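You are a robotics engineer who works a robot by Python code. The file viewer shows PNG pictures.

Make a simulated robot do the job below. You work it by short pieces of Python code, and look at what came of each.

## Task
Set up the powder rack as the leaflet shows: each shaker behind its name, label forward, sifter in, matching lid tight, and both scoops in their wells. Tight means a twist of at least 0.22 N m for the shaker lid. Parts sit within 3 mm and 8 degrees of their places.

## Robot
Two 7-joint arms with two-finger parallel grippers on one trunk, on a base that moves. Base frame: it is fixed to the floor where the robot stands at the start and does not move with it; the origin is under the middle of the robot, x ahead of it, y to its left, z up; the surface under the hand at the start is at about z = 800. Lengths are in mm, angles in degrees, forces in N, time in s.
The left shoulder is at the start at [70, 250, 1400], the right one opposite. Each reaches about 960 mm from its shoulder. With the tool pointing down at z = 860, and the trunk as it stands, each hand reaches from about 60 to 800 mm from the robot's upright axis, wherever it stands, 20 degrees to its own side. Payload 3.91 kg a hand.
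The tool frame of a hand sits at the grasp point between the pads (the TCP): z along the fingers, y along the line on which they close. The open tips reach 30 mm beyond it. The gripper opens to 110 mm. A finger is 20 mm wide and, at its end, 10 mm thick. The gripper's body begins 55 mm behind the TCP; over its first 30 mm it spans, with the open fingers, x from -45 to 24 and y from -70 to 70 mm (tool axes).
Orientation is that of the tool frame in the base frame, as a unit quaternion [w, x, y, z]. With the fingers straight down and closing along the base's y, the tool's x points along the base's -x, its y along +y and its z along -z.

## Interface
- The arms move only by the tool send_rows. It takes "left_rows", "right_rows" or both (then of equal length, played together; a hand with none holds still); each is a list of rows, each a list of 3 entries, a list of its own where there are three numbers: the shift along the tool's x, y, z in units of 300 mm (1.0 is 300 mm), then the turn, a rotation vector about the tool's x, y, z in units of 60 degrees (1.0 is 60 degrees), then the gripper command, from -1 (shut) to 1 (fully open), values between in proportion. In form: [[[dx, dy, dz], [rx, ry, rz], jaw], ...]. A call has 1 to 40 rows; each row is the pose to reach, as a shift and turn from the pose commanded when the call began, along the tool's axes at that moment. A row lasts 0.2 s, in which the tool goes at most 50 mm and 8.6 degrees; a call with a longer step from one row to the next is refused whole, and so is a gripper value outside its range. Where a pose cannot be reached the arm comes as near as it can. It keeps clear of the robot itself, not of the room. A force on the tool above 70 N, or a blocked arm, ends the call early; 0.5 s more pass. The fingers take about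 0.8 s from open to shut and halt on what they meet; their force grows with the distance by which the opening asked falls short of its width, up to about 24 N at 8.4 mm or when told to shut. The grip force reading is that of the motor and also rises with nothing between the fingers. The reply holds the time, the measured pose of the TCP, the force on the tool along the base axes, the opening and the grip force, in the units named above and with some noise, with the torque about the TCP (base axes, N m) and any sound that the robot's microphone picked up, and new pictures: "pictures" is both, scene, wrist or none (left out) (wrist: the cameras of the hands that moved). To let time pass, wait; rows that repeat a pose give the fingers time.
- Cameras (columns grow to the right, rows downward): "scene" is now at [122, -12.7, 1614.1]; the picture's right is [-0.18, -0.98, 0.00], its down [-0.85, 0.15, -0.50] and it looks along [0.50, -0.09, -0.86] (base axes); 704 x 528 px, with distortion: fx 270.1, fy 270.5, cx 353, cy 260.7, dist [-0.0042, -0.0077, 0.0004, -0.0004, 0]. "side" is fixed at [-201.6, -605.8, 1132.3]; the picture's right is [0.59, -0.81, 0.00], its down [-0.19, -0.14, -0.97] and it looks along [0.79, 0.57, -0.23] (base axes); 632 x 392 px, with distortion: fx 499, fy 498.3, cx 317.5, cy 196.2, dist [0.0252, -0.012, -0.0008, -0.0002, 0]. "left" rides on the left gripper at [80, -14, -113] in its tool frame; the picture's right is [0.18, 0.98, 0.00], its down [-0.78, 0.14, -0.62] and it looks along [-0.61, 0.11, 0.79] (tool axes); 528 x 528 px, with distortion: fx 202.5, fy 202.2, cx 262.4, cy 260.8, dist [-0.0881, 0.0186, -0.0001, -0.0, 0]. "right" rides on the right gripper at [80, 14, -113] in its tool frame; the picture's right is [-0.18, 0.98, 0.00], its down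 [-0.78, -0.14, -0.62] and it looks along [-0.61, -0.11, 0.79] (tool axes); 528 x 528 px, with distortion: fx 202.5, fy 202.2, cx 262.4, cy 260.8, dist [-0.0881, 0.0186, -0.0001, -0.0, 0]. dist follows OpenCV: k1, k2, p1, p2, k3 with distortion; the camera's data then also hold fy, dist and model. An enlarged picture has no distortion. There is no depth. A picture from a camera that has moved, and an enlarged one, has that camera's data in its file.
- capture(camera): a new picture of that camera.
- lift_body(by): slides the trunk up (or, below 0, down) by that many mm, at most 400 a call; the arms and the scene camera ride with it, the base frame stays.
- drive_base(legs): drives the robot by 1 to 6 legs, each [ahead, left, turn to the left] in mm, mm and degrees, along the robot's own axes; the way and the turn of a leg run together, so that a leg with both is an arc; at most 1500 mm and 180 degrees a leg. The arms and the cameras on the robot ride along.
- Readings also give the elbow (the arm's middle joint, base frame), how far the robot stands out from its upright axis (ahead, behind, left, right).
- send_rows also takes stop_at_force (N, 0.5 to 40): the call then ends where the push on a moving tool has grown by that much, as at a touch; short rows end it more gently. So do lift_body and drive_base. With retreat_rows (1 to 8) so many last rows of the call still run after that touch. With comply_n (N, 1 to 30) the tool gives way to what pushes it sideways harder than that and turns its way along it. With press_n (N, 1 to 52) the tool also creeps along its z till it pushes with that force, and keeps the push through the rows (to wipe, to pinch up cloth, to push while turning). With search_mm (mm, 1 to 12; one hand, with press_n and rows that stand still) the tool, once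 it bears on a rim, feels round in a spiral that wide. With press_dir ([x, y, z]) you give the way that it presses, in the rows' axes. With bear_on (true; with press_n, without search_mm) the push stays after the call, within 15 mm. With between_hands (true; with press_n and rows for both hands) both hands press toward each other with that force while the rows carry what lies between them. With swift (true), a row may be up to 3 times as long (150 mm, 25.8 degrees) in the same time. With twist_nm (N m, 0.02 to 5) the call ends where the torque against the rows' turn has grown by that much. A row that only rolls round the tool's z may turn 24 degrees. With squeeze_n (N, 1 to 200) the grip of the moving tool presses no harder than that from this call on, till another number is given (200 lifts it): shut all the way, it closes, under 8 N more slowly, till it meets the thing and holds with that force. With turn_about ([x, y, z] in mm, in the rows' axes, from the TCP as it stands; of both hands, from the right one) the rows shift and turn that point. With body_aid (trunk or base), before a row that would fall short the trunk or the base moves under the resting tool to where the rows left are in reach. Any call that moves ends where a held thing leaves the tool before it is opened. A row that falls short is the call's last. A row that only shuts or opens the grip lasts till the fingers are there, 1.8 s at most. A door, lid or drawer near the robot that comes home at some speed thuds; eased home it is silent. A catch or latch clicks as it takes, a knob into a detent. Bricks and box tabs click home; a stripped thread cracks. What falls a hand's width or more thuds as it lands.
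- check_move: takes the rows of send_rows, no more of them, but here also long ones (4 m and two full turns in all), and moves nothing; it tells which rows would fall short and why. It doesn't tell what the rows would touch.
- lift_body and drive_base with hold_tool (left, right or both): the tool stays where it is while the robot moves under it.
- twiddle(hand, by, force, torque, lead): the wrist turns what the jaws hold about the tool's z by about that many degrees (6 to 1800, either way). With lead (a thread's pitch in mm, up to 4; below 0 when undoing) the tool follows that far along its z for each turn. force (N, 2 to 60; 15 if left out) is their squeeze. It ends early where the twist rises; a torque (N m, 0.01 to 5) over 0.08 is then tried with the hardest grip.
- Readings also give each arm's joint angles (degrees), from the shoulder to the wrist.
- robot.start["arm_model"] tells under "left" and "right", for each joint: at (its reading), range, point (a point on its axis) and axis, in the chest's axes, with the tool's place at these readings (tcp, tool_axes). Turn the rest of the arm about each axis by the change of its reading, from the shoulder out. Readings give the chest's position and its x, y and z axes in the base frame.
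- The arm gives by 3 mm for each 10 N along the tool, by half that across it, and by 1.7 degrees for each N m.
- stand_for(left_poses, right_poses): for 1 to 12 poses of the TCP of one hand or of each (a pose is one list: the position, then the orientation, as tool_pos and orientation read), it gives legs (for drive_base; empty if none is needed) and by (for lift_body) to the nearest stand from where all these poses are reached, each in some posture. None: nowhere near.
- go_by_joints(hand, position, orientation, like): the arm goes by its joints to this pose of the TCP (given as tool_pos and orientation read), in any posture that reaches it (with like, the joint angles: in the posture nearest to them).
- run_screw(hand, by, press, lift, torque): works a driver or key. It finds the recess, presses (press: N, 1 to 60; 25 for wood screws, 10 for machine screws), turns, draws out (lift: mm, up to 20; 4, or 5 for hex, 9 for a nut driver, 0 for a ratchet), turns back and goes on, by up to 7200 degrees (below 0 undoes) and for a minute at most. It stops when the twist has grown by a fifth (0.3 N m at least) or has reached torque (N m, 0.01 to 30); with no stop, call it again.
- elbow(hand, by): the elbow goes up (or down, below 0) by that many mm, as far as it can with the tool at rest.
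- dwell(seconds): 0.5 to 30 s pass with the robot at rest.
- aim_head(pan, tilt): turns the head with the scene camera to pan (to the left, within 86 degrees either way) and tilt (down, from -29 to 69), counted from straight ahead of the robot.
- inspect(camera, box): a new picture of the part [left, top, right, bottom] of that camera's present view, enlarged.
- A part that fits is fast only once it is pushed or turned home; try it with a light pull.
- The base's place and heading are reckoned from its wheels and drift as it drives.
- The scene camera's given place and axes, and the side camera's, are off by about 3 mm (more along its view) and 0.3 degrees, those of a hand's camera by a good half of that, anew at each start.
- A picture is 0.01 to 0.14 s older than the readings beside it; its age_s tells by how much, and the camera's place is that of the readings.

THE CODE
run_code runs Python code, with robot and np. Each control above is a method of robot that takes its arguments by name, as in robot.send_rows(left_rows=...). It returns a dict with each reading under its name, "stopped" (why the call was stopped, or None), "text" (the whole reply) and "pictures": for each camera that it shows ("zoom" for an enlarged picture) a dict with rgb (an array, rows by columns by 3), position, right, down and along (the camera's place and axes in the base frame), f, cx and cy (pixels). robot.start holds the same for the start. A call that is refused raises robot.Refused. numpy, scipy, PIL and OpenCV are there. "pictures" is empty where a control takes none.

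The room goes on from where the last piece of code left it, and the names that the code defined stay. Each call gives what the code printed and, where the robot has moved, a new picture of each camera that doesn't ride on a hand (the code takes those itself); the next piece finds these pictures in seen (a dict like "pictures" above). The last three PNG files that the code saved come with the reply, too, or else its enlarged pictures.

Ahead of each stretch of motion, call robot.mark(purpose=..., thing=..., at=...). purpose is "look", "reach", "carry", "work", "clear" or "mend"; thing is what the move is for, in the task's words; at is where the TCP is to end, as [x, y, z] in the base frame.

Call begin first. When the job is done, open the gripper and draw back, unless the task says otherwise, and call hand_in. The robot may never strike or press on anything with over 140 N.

Request:
begin()

```text
The code runs in /workdir/runs/start0.
time_s: 0.0
left_tool_pos: [553.9, 167.9, 1043.4]
left_orientation: [-0.001, 0.0, 1.0, 0.0]
left_wrist_force: [0.8, -0.1, -0.4]
left_wrist_torque: [0.0, 0.04, -0.02]
left_width: 110.0
left_grip_force: 0.1
left_joint angles: [32.6, 21.3, -34.9, 102.5, 38.2, -115.4, 41.6]
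left_elbow: [288.2, 382.7, 1091.2]
right_tool_pos: [542.3, -254.4, 1125.3]
right_orientation: [-0.001, 0.0, 1.0, 0.0]
right_wrist_force: [0.3, -0.4, 0.2]
right_wrist_torque: [0.04, -0.01, 0.0]
right_width: 110.3
right_grip_force: 0.1
right_joint angles: [43.0, 40.0, -40.1, 110.0, 60.4, -113.3, 48.1]
right_elbow: [294.0, -495.4, 1178.5]
trunk travel left (down, up): [-835.0, 105.0]
robot x, y, heading: [0.4, -3.0, -0.0]
stands out: [612.0, 290.0, 465.0, 584.0]
chest position: [5.6, 0.2, 1400.4]
chest axes: [[1.0, 0.0, -0.0036], [0.0, 1.0, 0.0005], [0.0036, -0.0005, 1.0]]
head pan, tilt: [-10.3, 59.5]
at 0 s; pictures: scene, side
```

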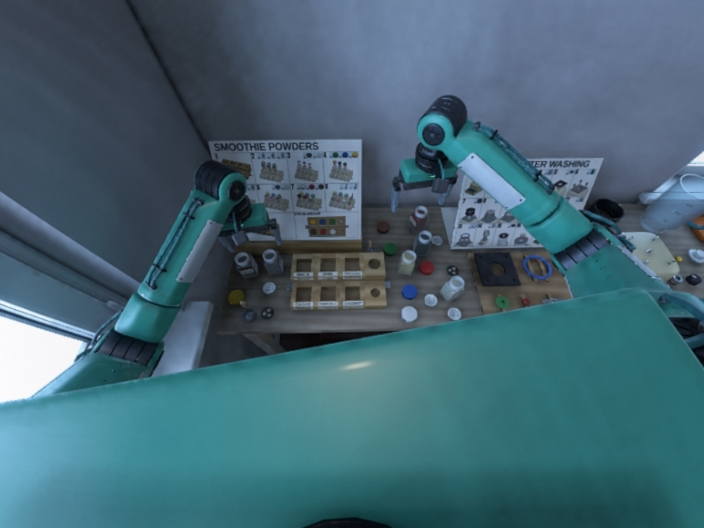

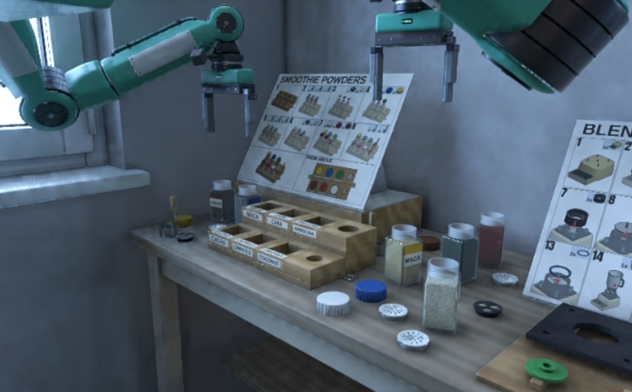

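```python
from PIL import Image
import cv2, json
def save(p,name,scale=1):
    im=Image.fromarray(p['rgb'])
    if scale!=1: im=im.resize((int(im.width*scale),int(im.height*scale)),Image.LANCZOS)
    im.save(name)
r=robot.inspect(camera='scene',box=[200,130,370,258]); print(r['text']); Z1=r['pictures']['zoom']; save(Z1,'a.png')
r=robot.inspect(camera='side',box=[230,65,420,215]); Z2=r['pictures']['zoom']; save(Z2,'b.png')
r=robot.inspect(camera='scene',box=[215,190,485,340]); Z3=r['pictures']['zoom']; save(Z3,'c.png')
print({k:(v if k!='rgb' else v.shape) for k,v in Z1.items()})
print(robot.start.keys())
print(robot.start['arm_model'])
```

```text
4.09 times; it has an f, cx and cy of its own
{'position': array([ 122. ,  -12.7, 1614.1]), 'right': array([-1.783e-01, -9.840e-01,  2.000e-04]), 'down': array([-0.85  ,  0.1539, -0.5038]), 'along': array([ 0.4957, -0.09  , -0.8638]), 'f': 1103.4, 'cx': 630.9, 'cy': 535.9, 'age_s': 0.126, 'rgb': (525, 704, 3)}
dict_keys(['stopped', 'text', 'time_s', 'left_tool_pos', 'left_orientation', 'left_wrist_force', 'left_wrist_torque', 'left_width', 'left_grip_force', 'left_joint angles', 'left_elbow', 'right_tool_pos', 'right_orientation', 'right_wrist_force', 'right_wrist_torque', 'right_width', 'right_grip_force', 'right_joint angles', 'right_elbow', 'trunk travel left (down, up)', 'robot x, y, heading', 'stands out', 'chest position', 'chest axes', 'head pan, tilt', 'pictures', 'arm_model'])
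{'left': {'at': [32.65, 21.31, -34.94, 102.51, 38.22, -115.39, 41.59], 'range': [[-66.0, 170.0], [-23.0, 147.0], [-147.0, 147.0], [2.0, 144.0], [-164.0, 164.0], [-115.0, 115.0], [-172.0, 172.0]], 'point': [[64.9, 175.0, 0.5], [64.9, 250.6, 0.5], [125.6, 294.2, -93.5], [283.1, 385.2, -307.2], [376.1, 319.0, -270.1], [545.5, 168.2, -161.1], [545.8, 168.2, -216.1]], 'axis': [[0.0, -1.0, 0.0005], [0.84, 0.0002, 0.5426], [-0.5055, -0.3631, 0.7827], [-0.3195, -0.7639, -0.5606], [-0.6731, 0.5994, -0.4332], [-0.6637, -0.748, -0.0039], [-0.0063, 0.0004, 1.0]], 'slides': [False, False, False, False, False, False, False], 'tcp': [546.7, 168.1, -351.1], 'tool_axes': [[-1.0, -0.0001, -0.0063], [-0.0001, 1.0, -0.0004], [0.0063, -0.0004, -1.0]]}, 'right': {'at': [43.03, 39.99, -40.13, 109.98, 60.4, -113.3, 48.11], 'range': [[-66.0, 170.0], [-23.0, 147.0], [-147.0, 147.0], [2.0, 144.0], [-164.0, 164.0], [-115.0, 115.0], [-172.0, 172.0]], 'point': [[64.9, -173.8, 0.7], [64.9, -249.4, 0.7], [127.9, -326.5, -66.3], [291.7, -496.6, -218.0], [379.6, -424.4, -179.8], [533.3, -252.3, -79.4], [533.6, -252.3, -134.4]], 'axis': [[0.0, -1.0, 0.0005], [-0.7285, -0.0003, -0.685], [0.5249, -0.6429, -0.5579], [0.133, -0.5854, 0.7997], [0.6108, 0.6839, 0.399], [0.7444, -0.6677, 0.005], [0.0062, -0.0005, -1.0]], 'slides': [False, False, False, False, False, False, False], 'tcp': [534.4, -252.4, -269.4], 'tool_axes': [[-1.0, -0.0001, -0.0062], [0.0, 1.0, -0.0005], [0.0062, -0.0005, -1.0]]}}
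at 0 s; pictures: a.png, b.png, c.png
```

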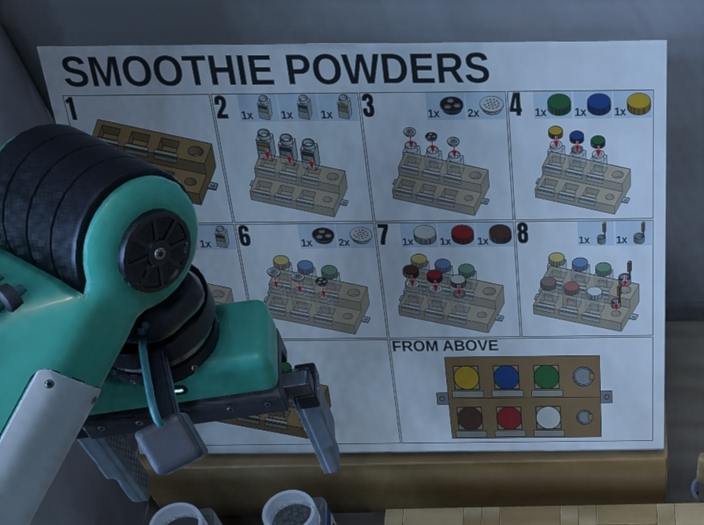

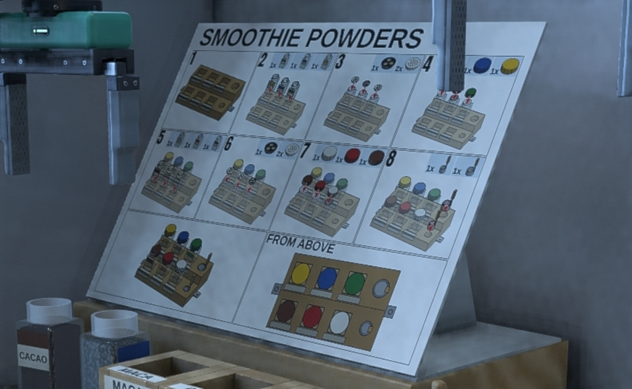

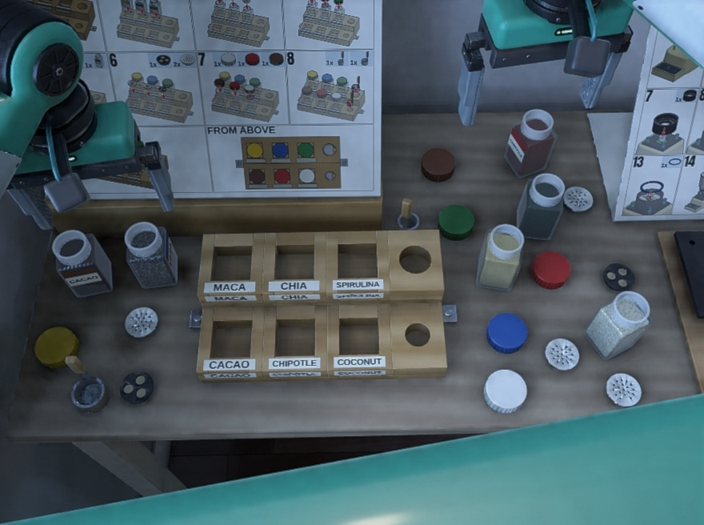

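```python
def zoom(cam,box,name=None,scale=1):
    r=robot.inspect(camera=cam,box=box); p=r['pictures']['zoom']
    if name: save(p,name,scale)
    return p
zoom('scene',[250,148,330,188],'a.png',1.5)
zoom('scene',[255,182,365,218],'b.png',2)
zoom('side',[290,88,400,170],'c.png',1.8)
```

```text
at 0 s; pictures: a.png, b.png, c.png
```

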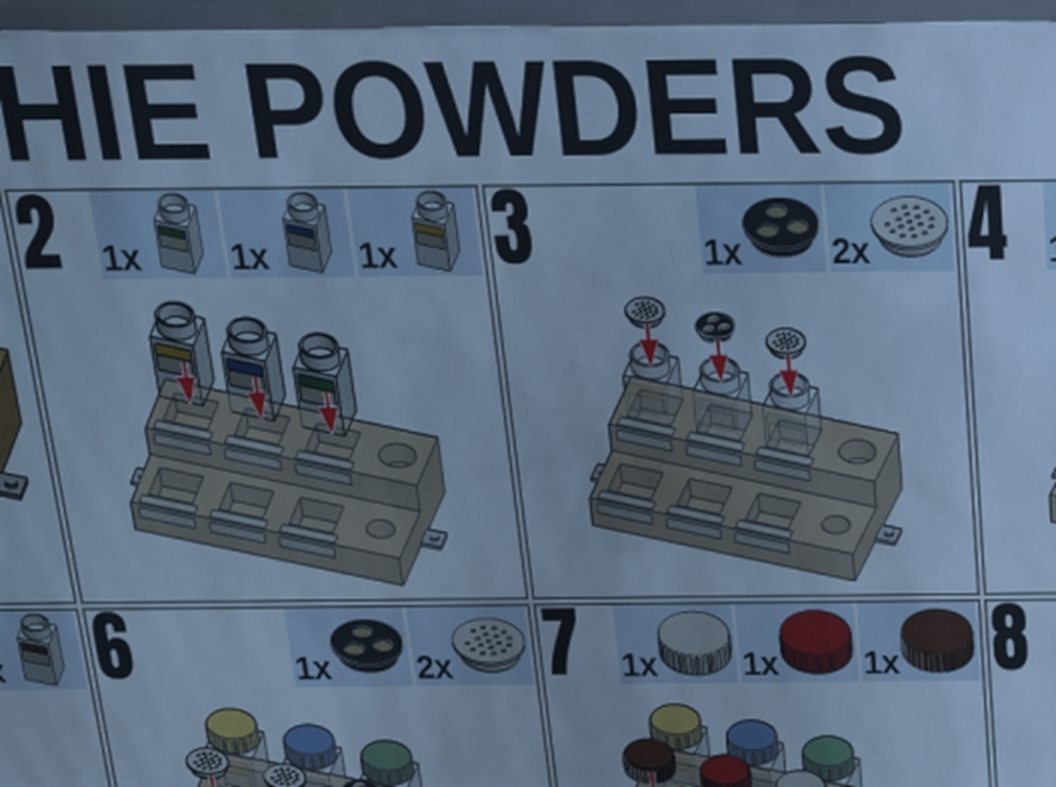

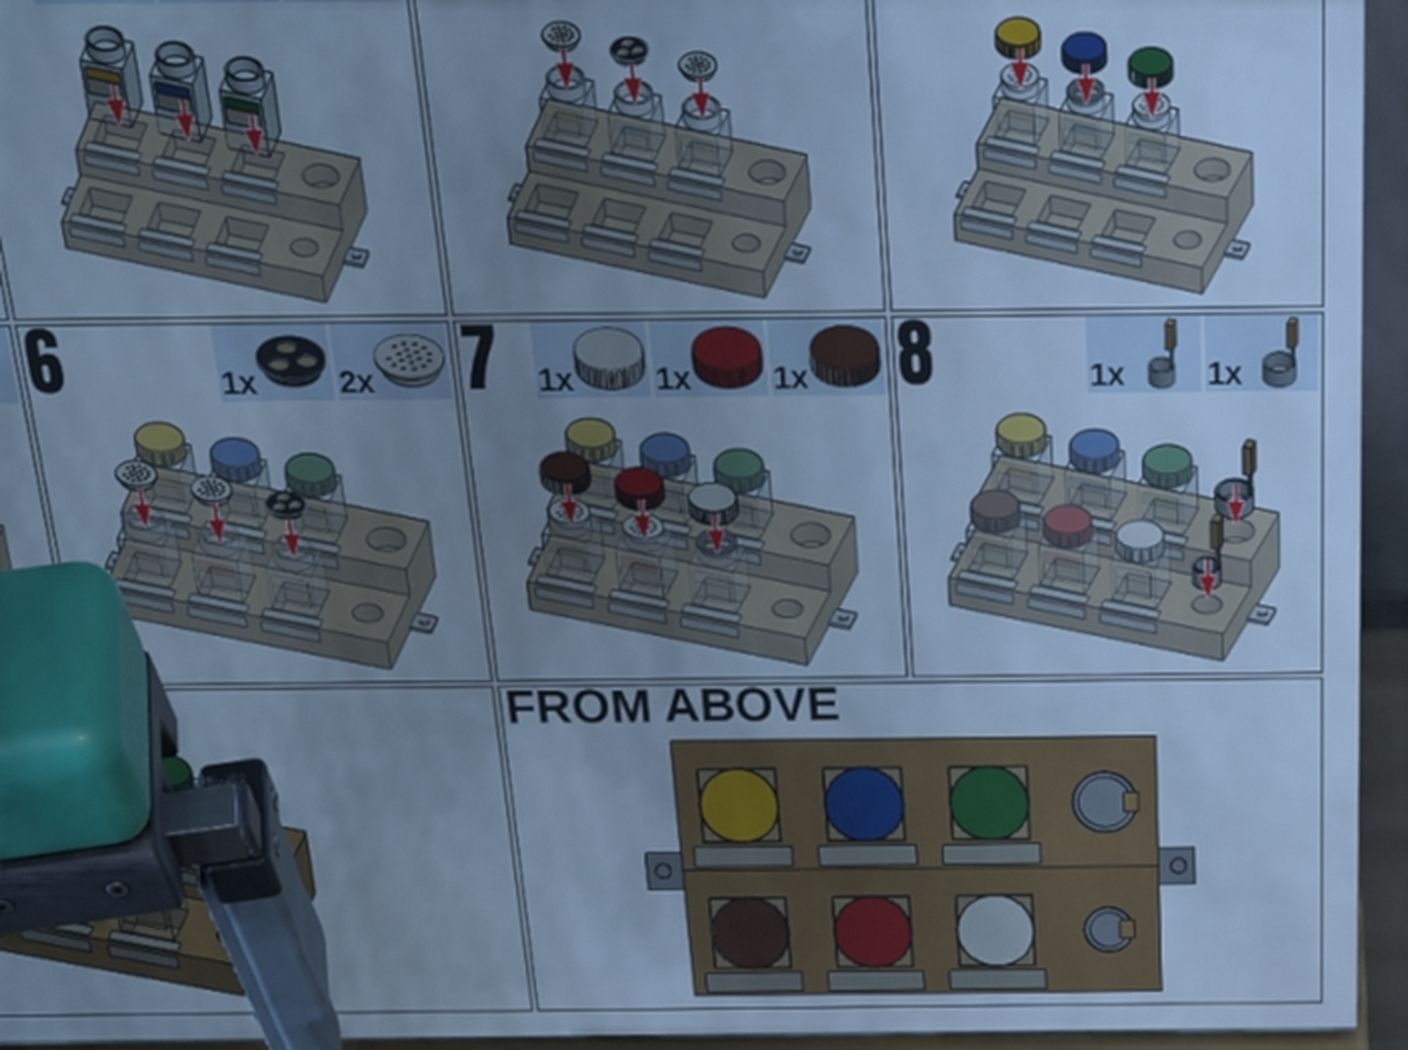

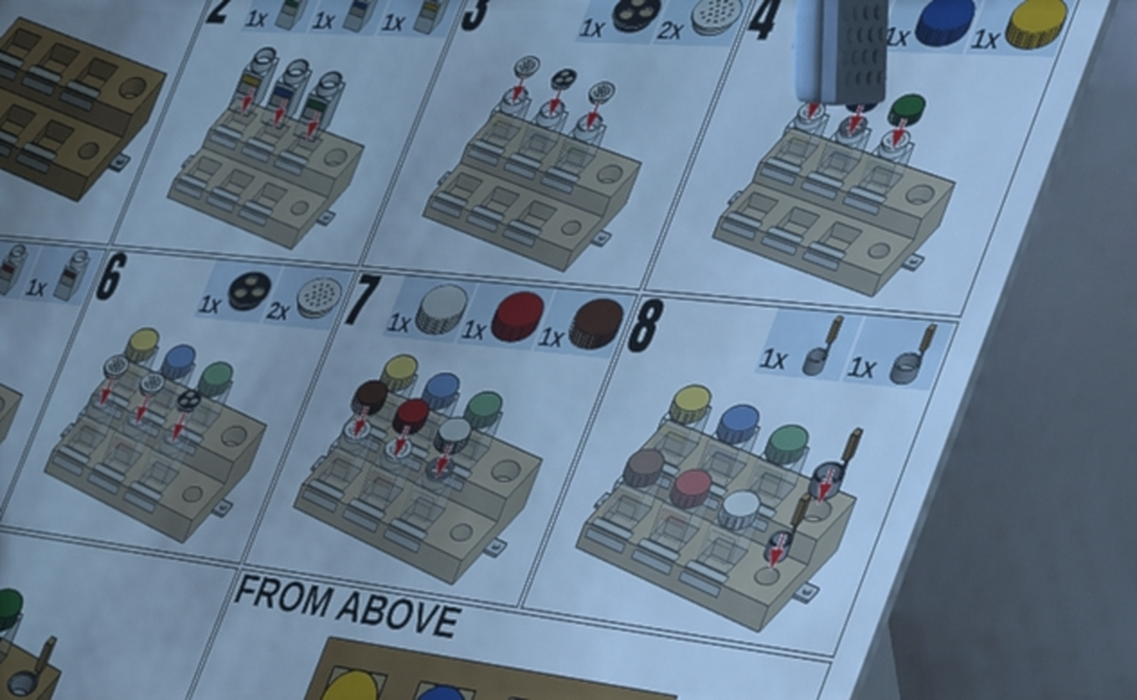

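```python
SL=zoom('scene',[218,240,308,330],'a.png',2)
SR1=zoom('scene',[368,195,458,285],'b.png',2)
SR2=zoom('scene',[385,245,475,335],'c.png',2)
for p in (SL,SR1,SR2): print({k:(v if k!='rgb' else v.shape) for k,v in p.items()})
```

```text
{'position': array([ 122. ,  -12.7, 1614.1]), 'right': array([-1.783e-01, -9.840e-01,  2.000e-04]), 'down': array([-0.85  ,  0.1539, -0.5038]), 'along': array([ 0.4957, -0.09  , -0.8638]), 'f': 1575.1, 'cx': 876.9, 'cy': 120.6, 'age_s': 0.126, 'rgb': (525, 704, 3)}
{'position': array([ 122. ,  -12.7, 1614.1]), 'right': array([-1.783e-01, -9.840e-01,  2.000e-04]), 'down': array([-0.85  ,  0.1539, -0.5038]), 'along': array([ 0.4957, -0.09  , -0.8638]), 'f': 1575.1, 'cx': 1.3, 'cy': 383.3, 'age_s': 0.126, 'rgb': (525, 704, 3)}
{'position': array([ 122. ,  -12.7, 1614.1]), 'right': array([-1.783e-01, -9.840e-01,  2.000e-04]), 'down': array([-0.85  ,  0.1539, -0.5038]), 'along': array([ 0.4957, -0.09  , -0.8638]), 'f': 1575.1, 'cx': -97.9, 'cy': 91.3, 'age_s': 0.126, 'rgb': (525, 704, 3)}
at 0 s; pictures: a.png, b.png, c.png
```

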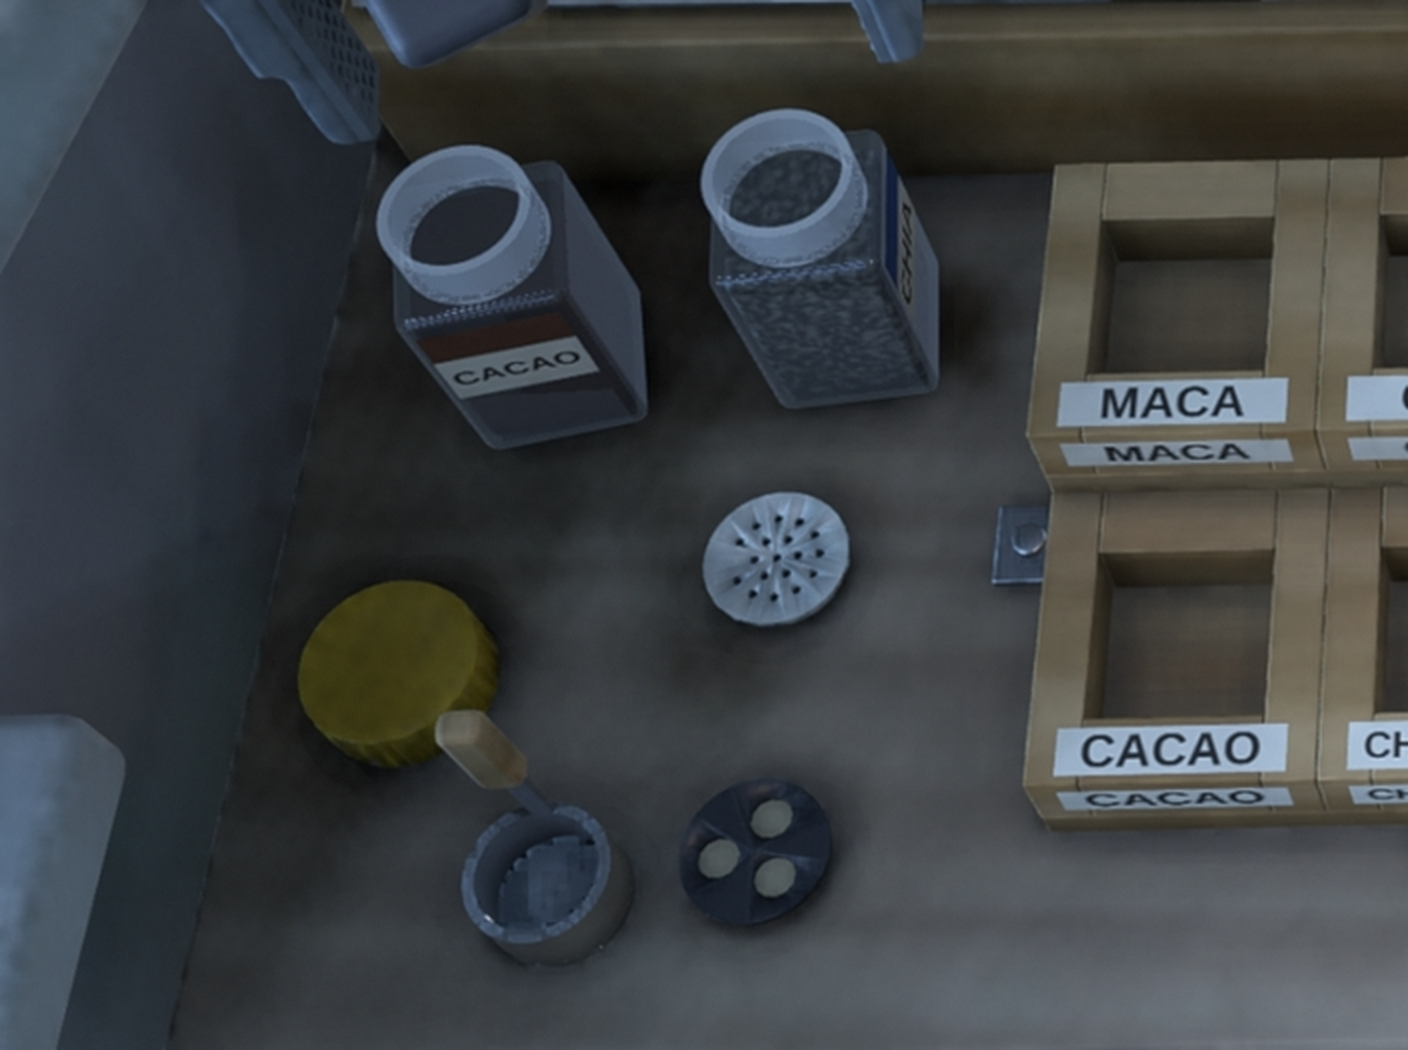

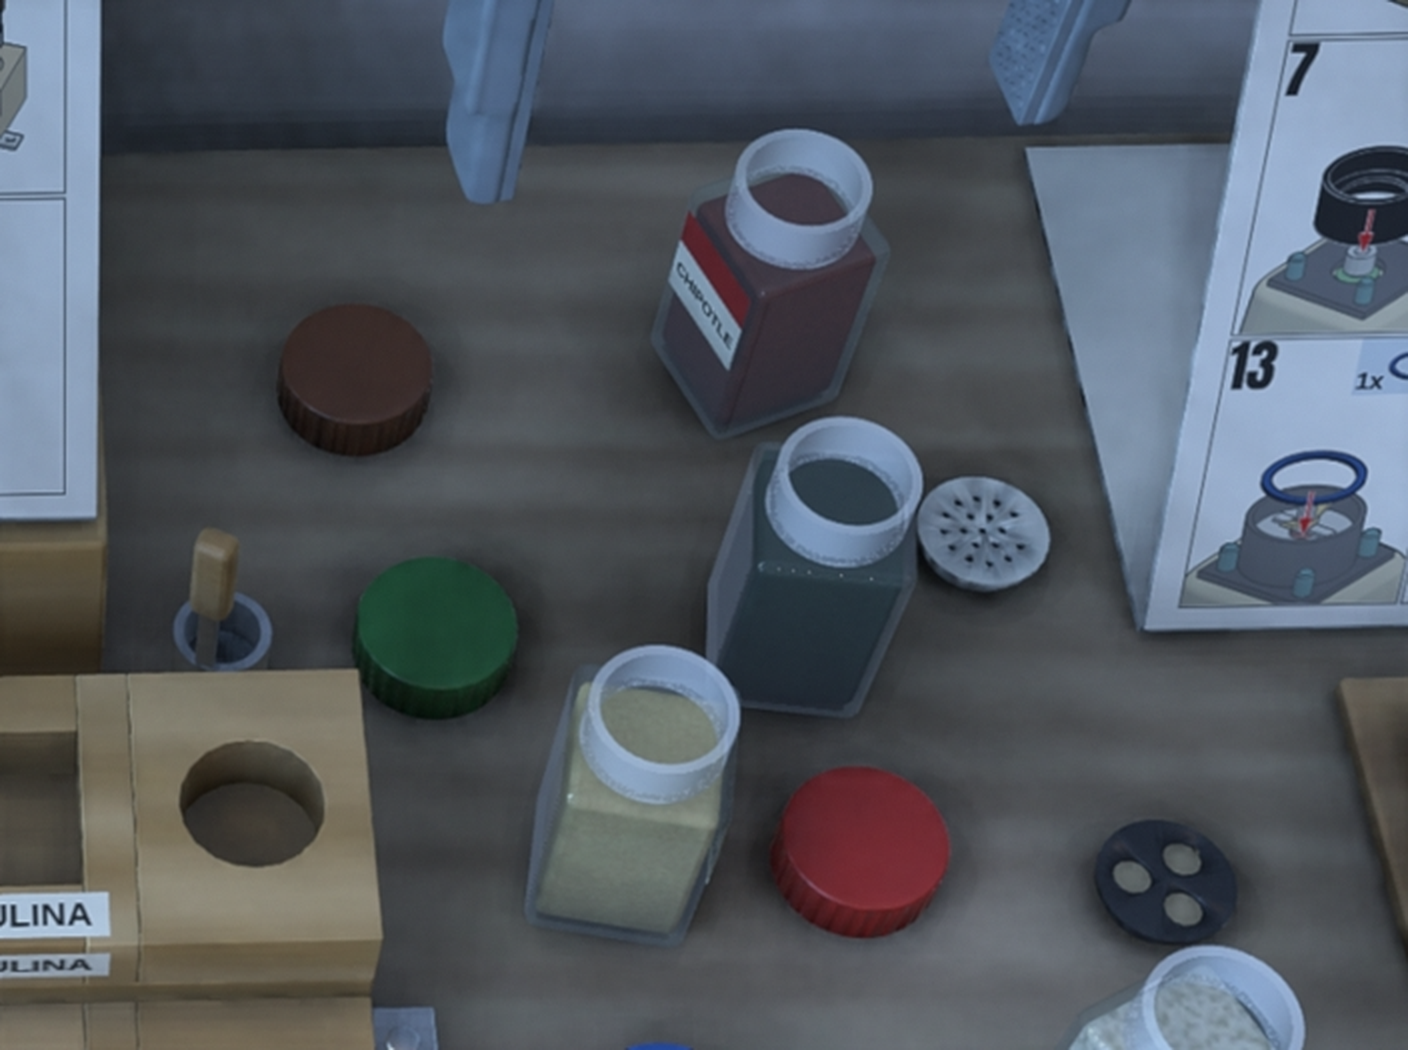

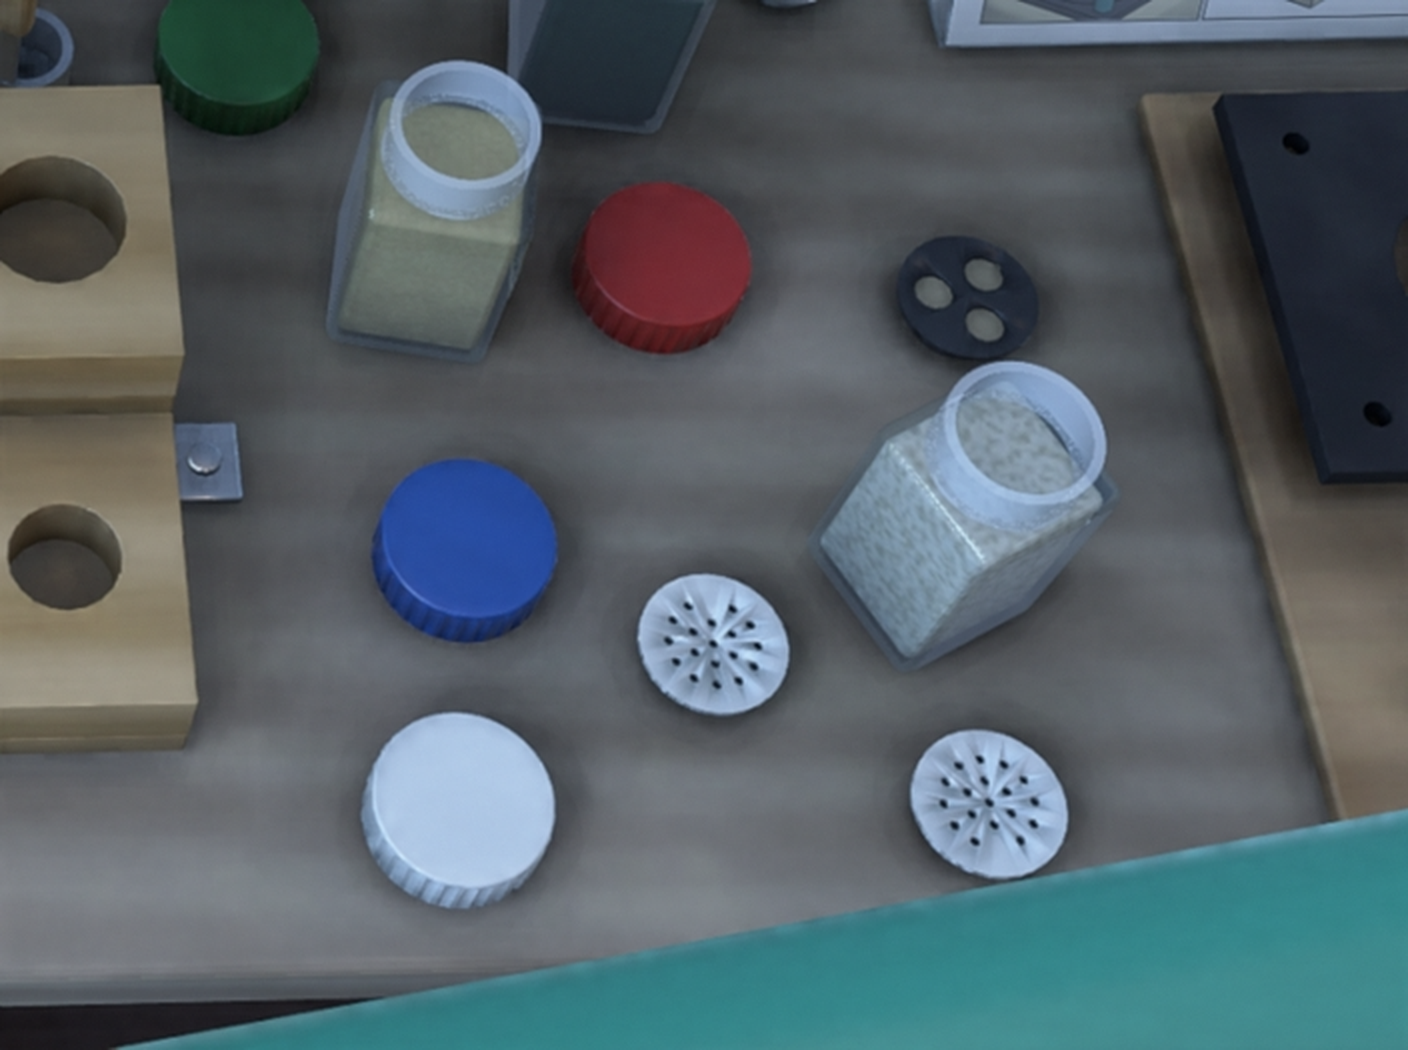

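```python
DL=zoom('side',[150,165,280,260],'a.png',2)
DR=zoom('side',[370,195,530,360],'b.png',3)
DM=zoom('side',[195,185,400,325],'c.png',2.2)
for p in (DL,DR,DM): print({k:(v if k!='rgb' else v.shape) for k,v in p.items()})
```

```text
{'position': array([-201.6, -605.8, 1132.3]), 'right': array([ 0.5853, -0.8108,  0.    ]), 'down': array([-0.1899, -0.1371, -0.9722]), 'along': array([ 0.7883,  0.569 , -0.2342]), 'f': 2043.5, 'cx': 734.6, 'cy': 127.8, 'age_s': 0.116, 'rgb': (389, 632, 3)}
{'position': array([-201.6, -605.8, 1132.3]), 'right': array([ 0.5853, -0.8108,  0.    ]), 'down': array([-0.1899, -0.1371, -0.9722]), 'along': array([ 0.7883,  0.569 , -0.2342]), 'f': 1178.3, 'cx': 4.1, 'cy': 2.8, 'age_s': 0.116, 'rgb': (389, 632, 3)}
{'position': array([-201.6, -605.8, 1132.3]), 'right': array([ 0.5853, -0.8108,  0.    ]), 'down': array([-0.1899, -0.1371, -0.9722]), 'along': array([ 0.7883,  0.569 , -0.2342]), 'f': 1387.5, 'cx': 371.4, 'cy': 31.1, 'age_s': 0.116, 'rgb': (389, 632, 3)}
at 0 s; pictures: a.png, b.png, c.png
```

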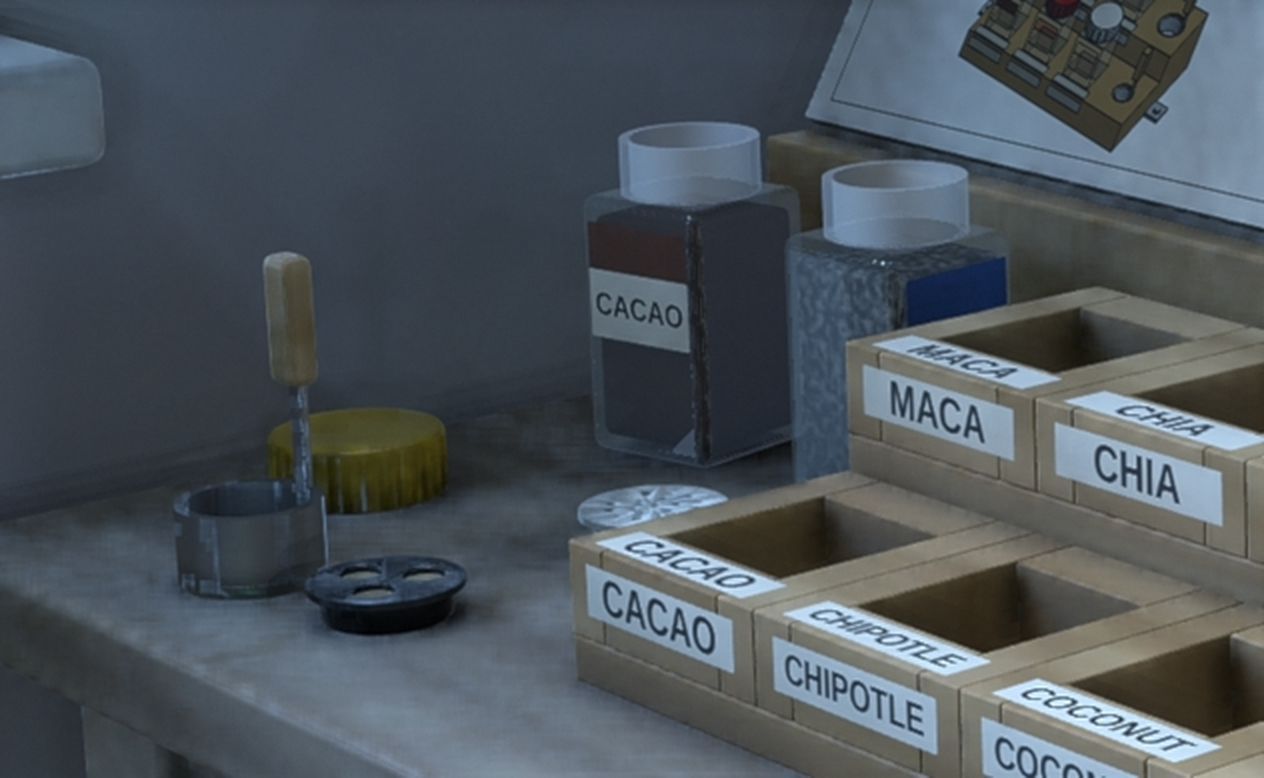

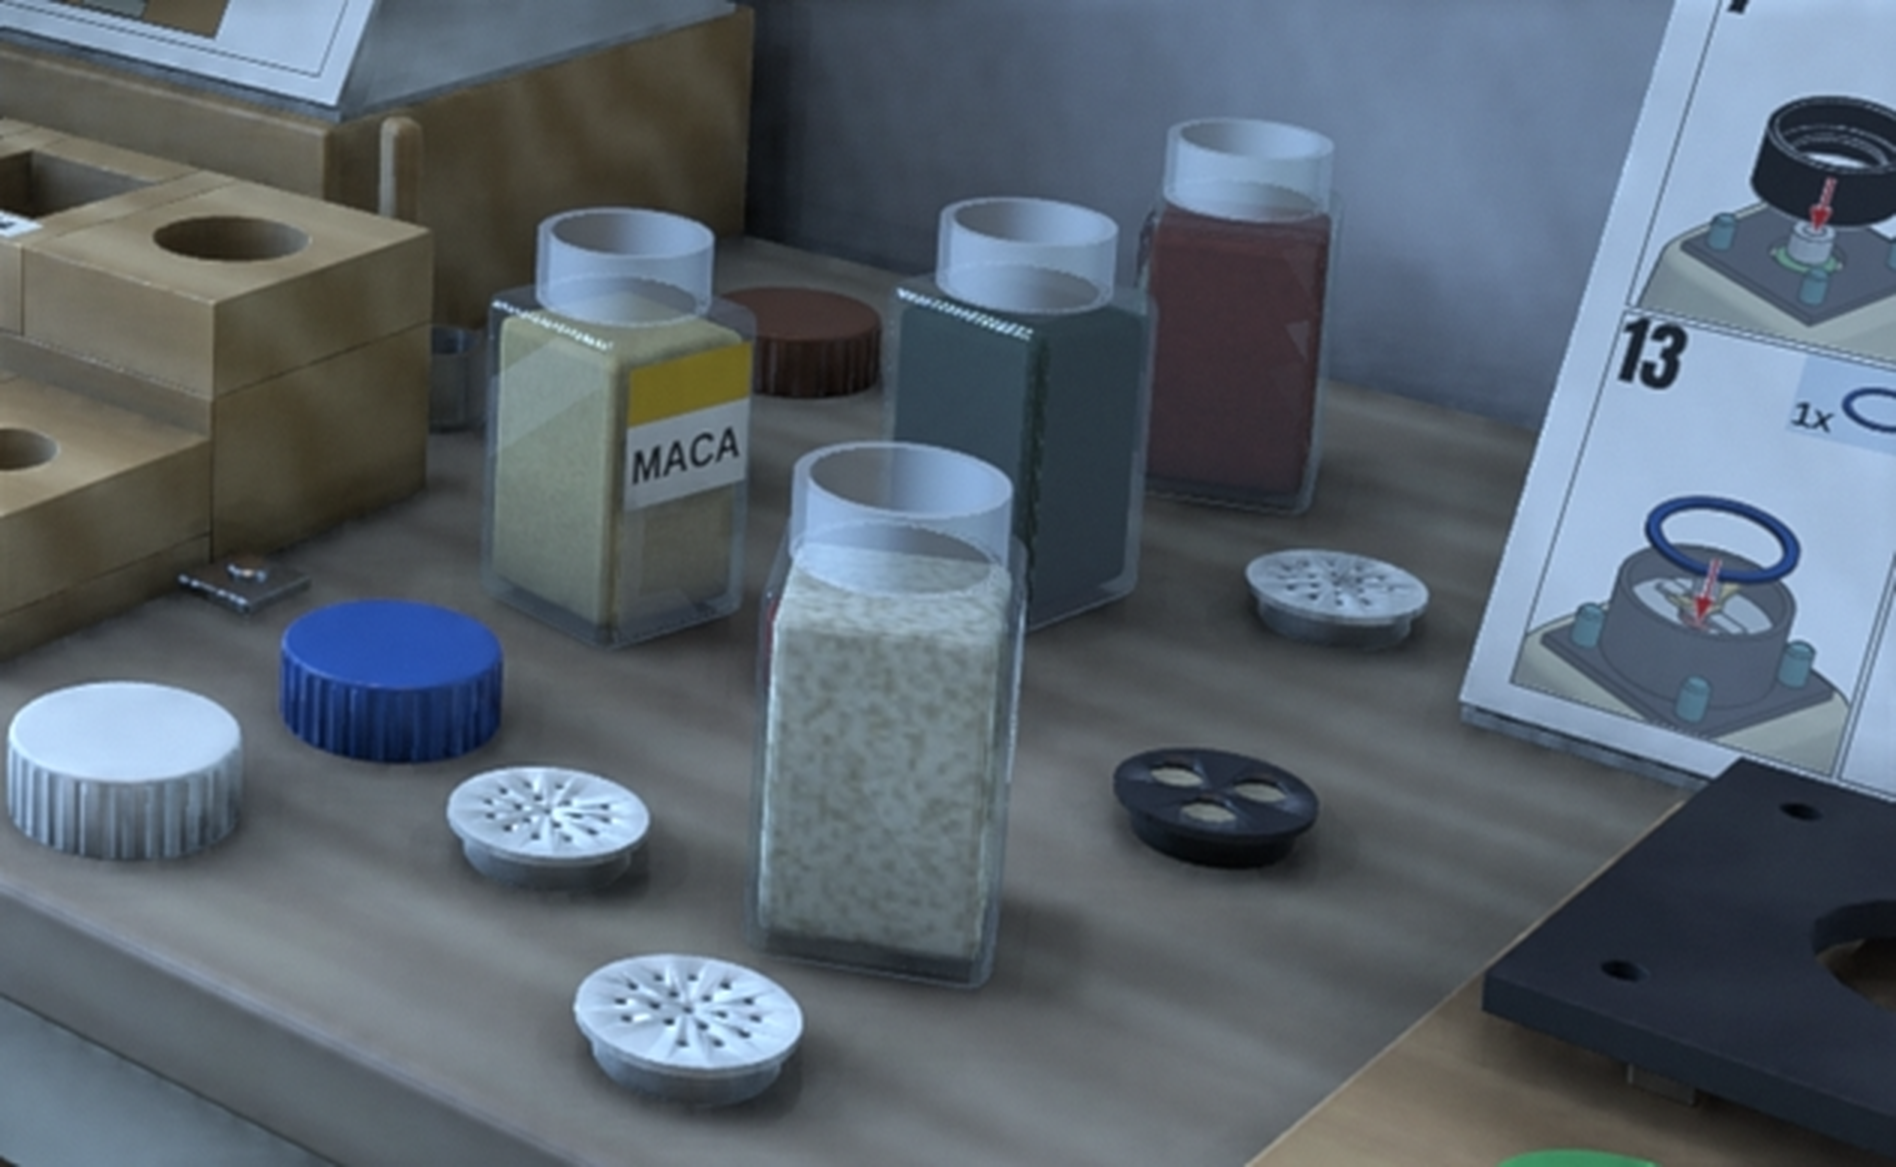

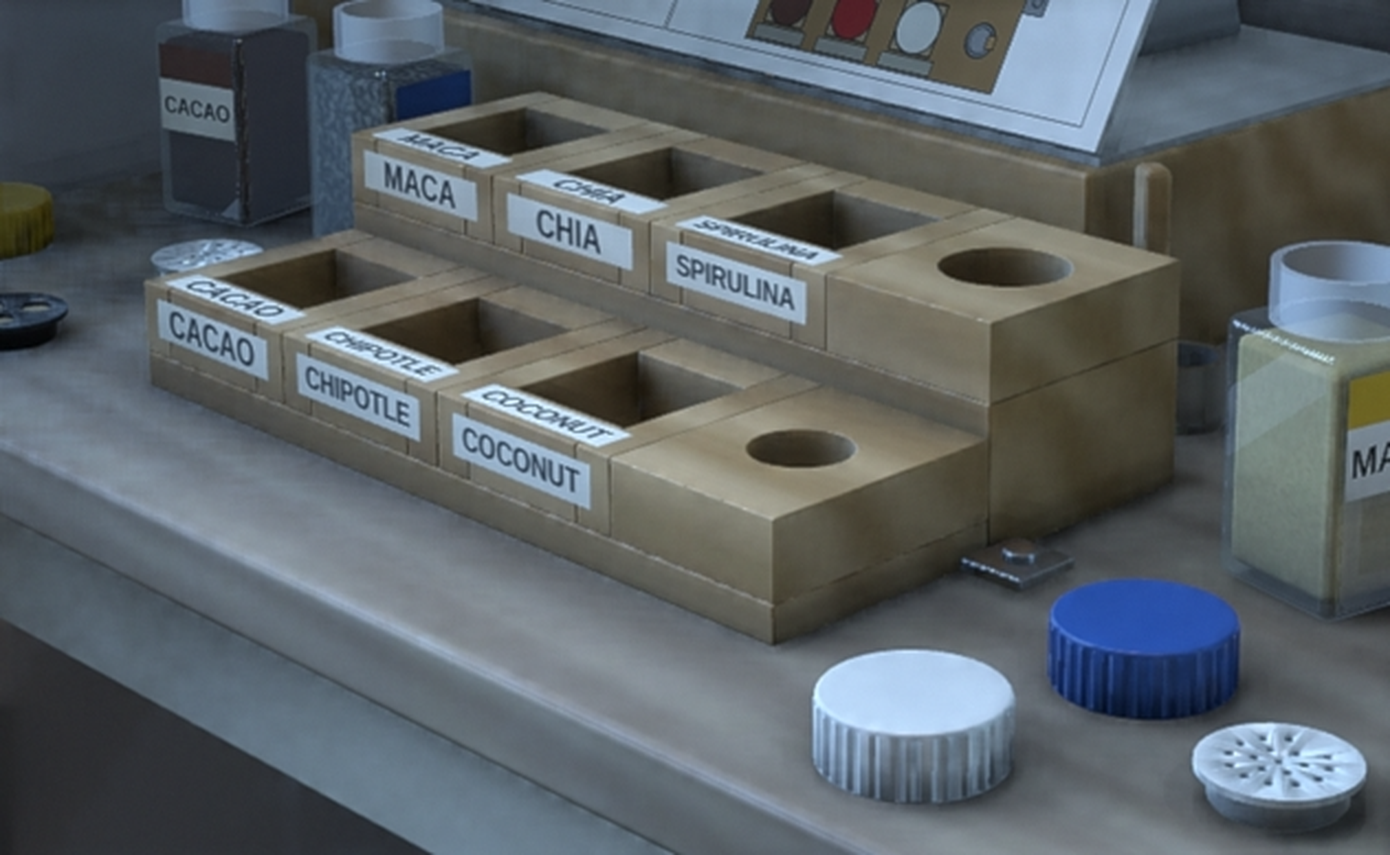

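```python
L0=robot.capture(camera='left')['pictures']['left']; R0=robot.capture(camera='right')['pictures']['right']
save(L0,'a.png',2); save(R0,'b.png',2)
for p in (L0,R0): print({k:(v if k!='rgb' else v.shape) for k,v in p.items()})
SM=zoom('scene',[285,240,395,320],'c.png',2)
print({k:(v if k!='rgb' else v.shape) for k,v in SM.items()})
print({k:(v if k!='rgb' else v.shape) for k,v in robot.start['pictures']['scene'].items()})
```

```text
{'position': array([ 474. ,  151.6, 1158.2]), 'right': array([-0.1769,  0.9842,  0.0018]), 'down': array([0.7753, 0.1382, 0.6163]), 'along': array([ 0.6063,  0.1105, -0.7875]), 'f': 202.5, 'cx': 262.4, 'cy': 260.8, 'fy': 202.2, 'dist': array([-0.0881,  0.0186, -0.0001, -0.    ,  0.    ]), 'model': 'radial', 'age_s': 0.101, 'rgb': (528, 528, 3)}
{'position': array([ 462.3, -239.5, 1239.5]), 'right': array([ 1.774e-01,  9.841e-01, -4.000e-04]), 'down': array([ 0.7764, -0.1398,  0.6146]), 'along': array([ 0.6048, -0.1094, -0.7888]), 'f': 202.5, 'cx': 262.4, 'cy': 260.8, 'fy': 202.2, 'dist': array([-0.0881,  0.0186, -0.0001, -0.    ,  0.    ]), 'model': 'radial', 'age_s': 0.117, 'rgb': (528, 528, 3)}
{'position': array([ 122. ,  -12.7, 1614.1]), 'right': array([-1.783e-01, -9.840e-01,  2.000e-04]), 'down': array([-0.85  ,  0.1539, -0.5038]), 'along': array([ 0.4957, -0.09  , -0.8638]), 'f': 1727.8, 'cx': 435.0, 'cy': 139.3, 'age_s': 0.126, 'rgb': (525, 704, 3)}
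{'position': array([ 122. ,  -12.7, 1614.1]), 'right': array([-1.783e-01, -9.840e-01,  2.000e-04]), 'down': array([-0.85  ,  0.1539, -0.5038]), 'along': array([ 0.4957, -0.09  , -0.8638]), 'f': 270.1, 'cx': 353.0, 'cy': 260.7, 'fy': 270.5, 'dist': array([-0.0042, -0.0077,  0.0004, -0.0004,  0.    ]), 'model': 'radial', 'age_s': 0.126, 'rgb': (528, 704, 3)}
at 0 s; pictures: a.png, b.png, c.png
```

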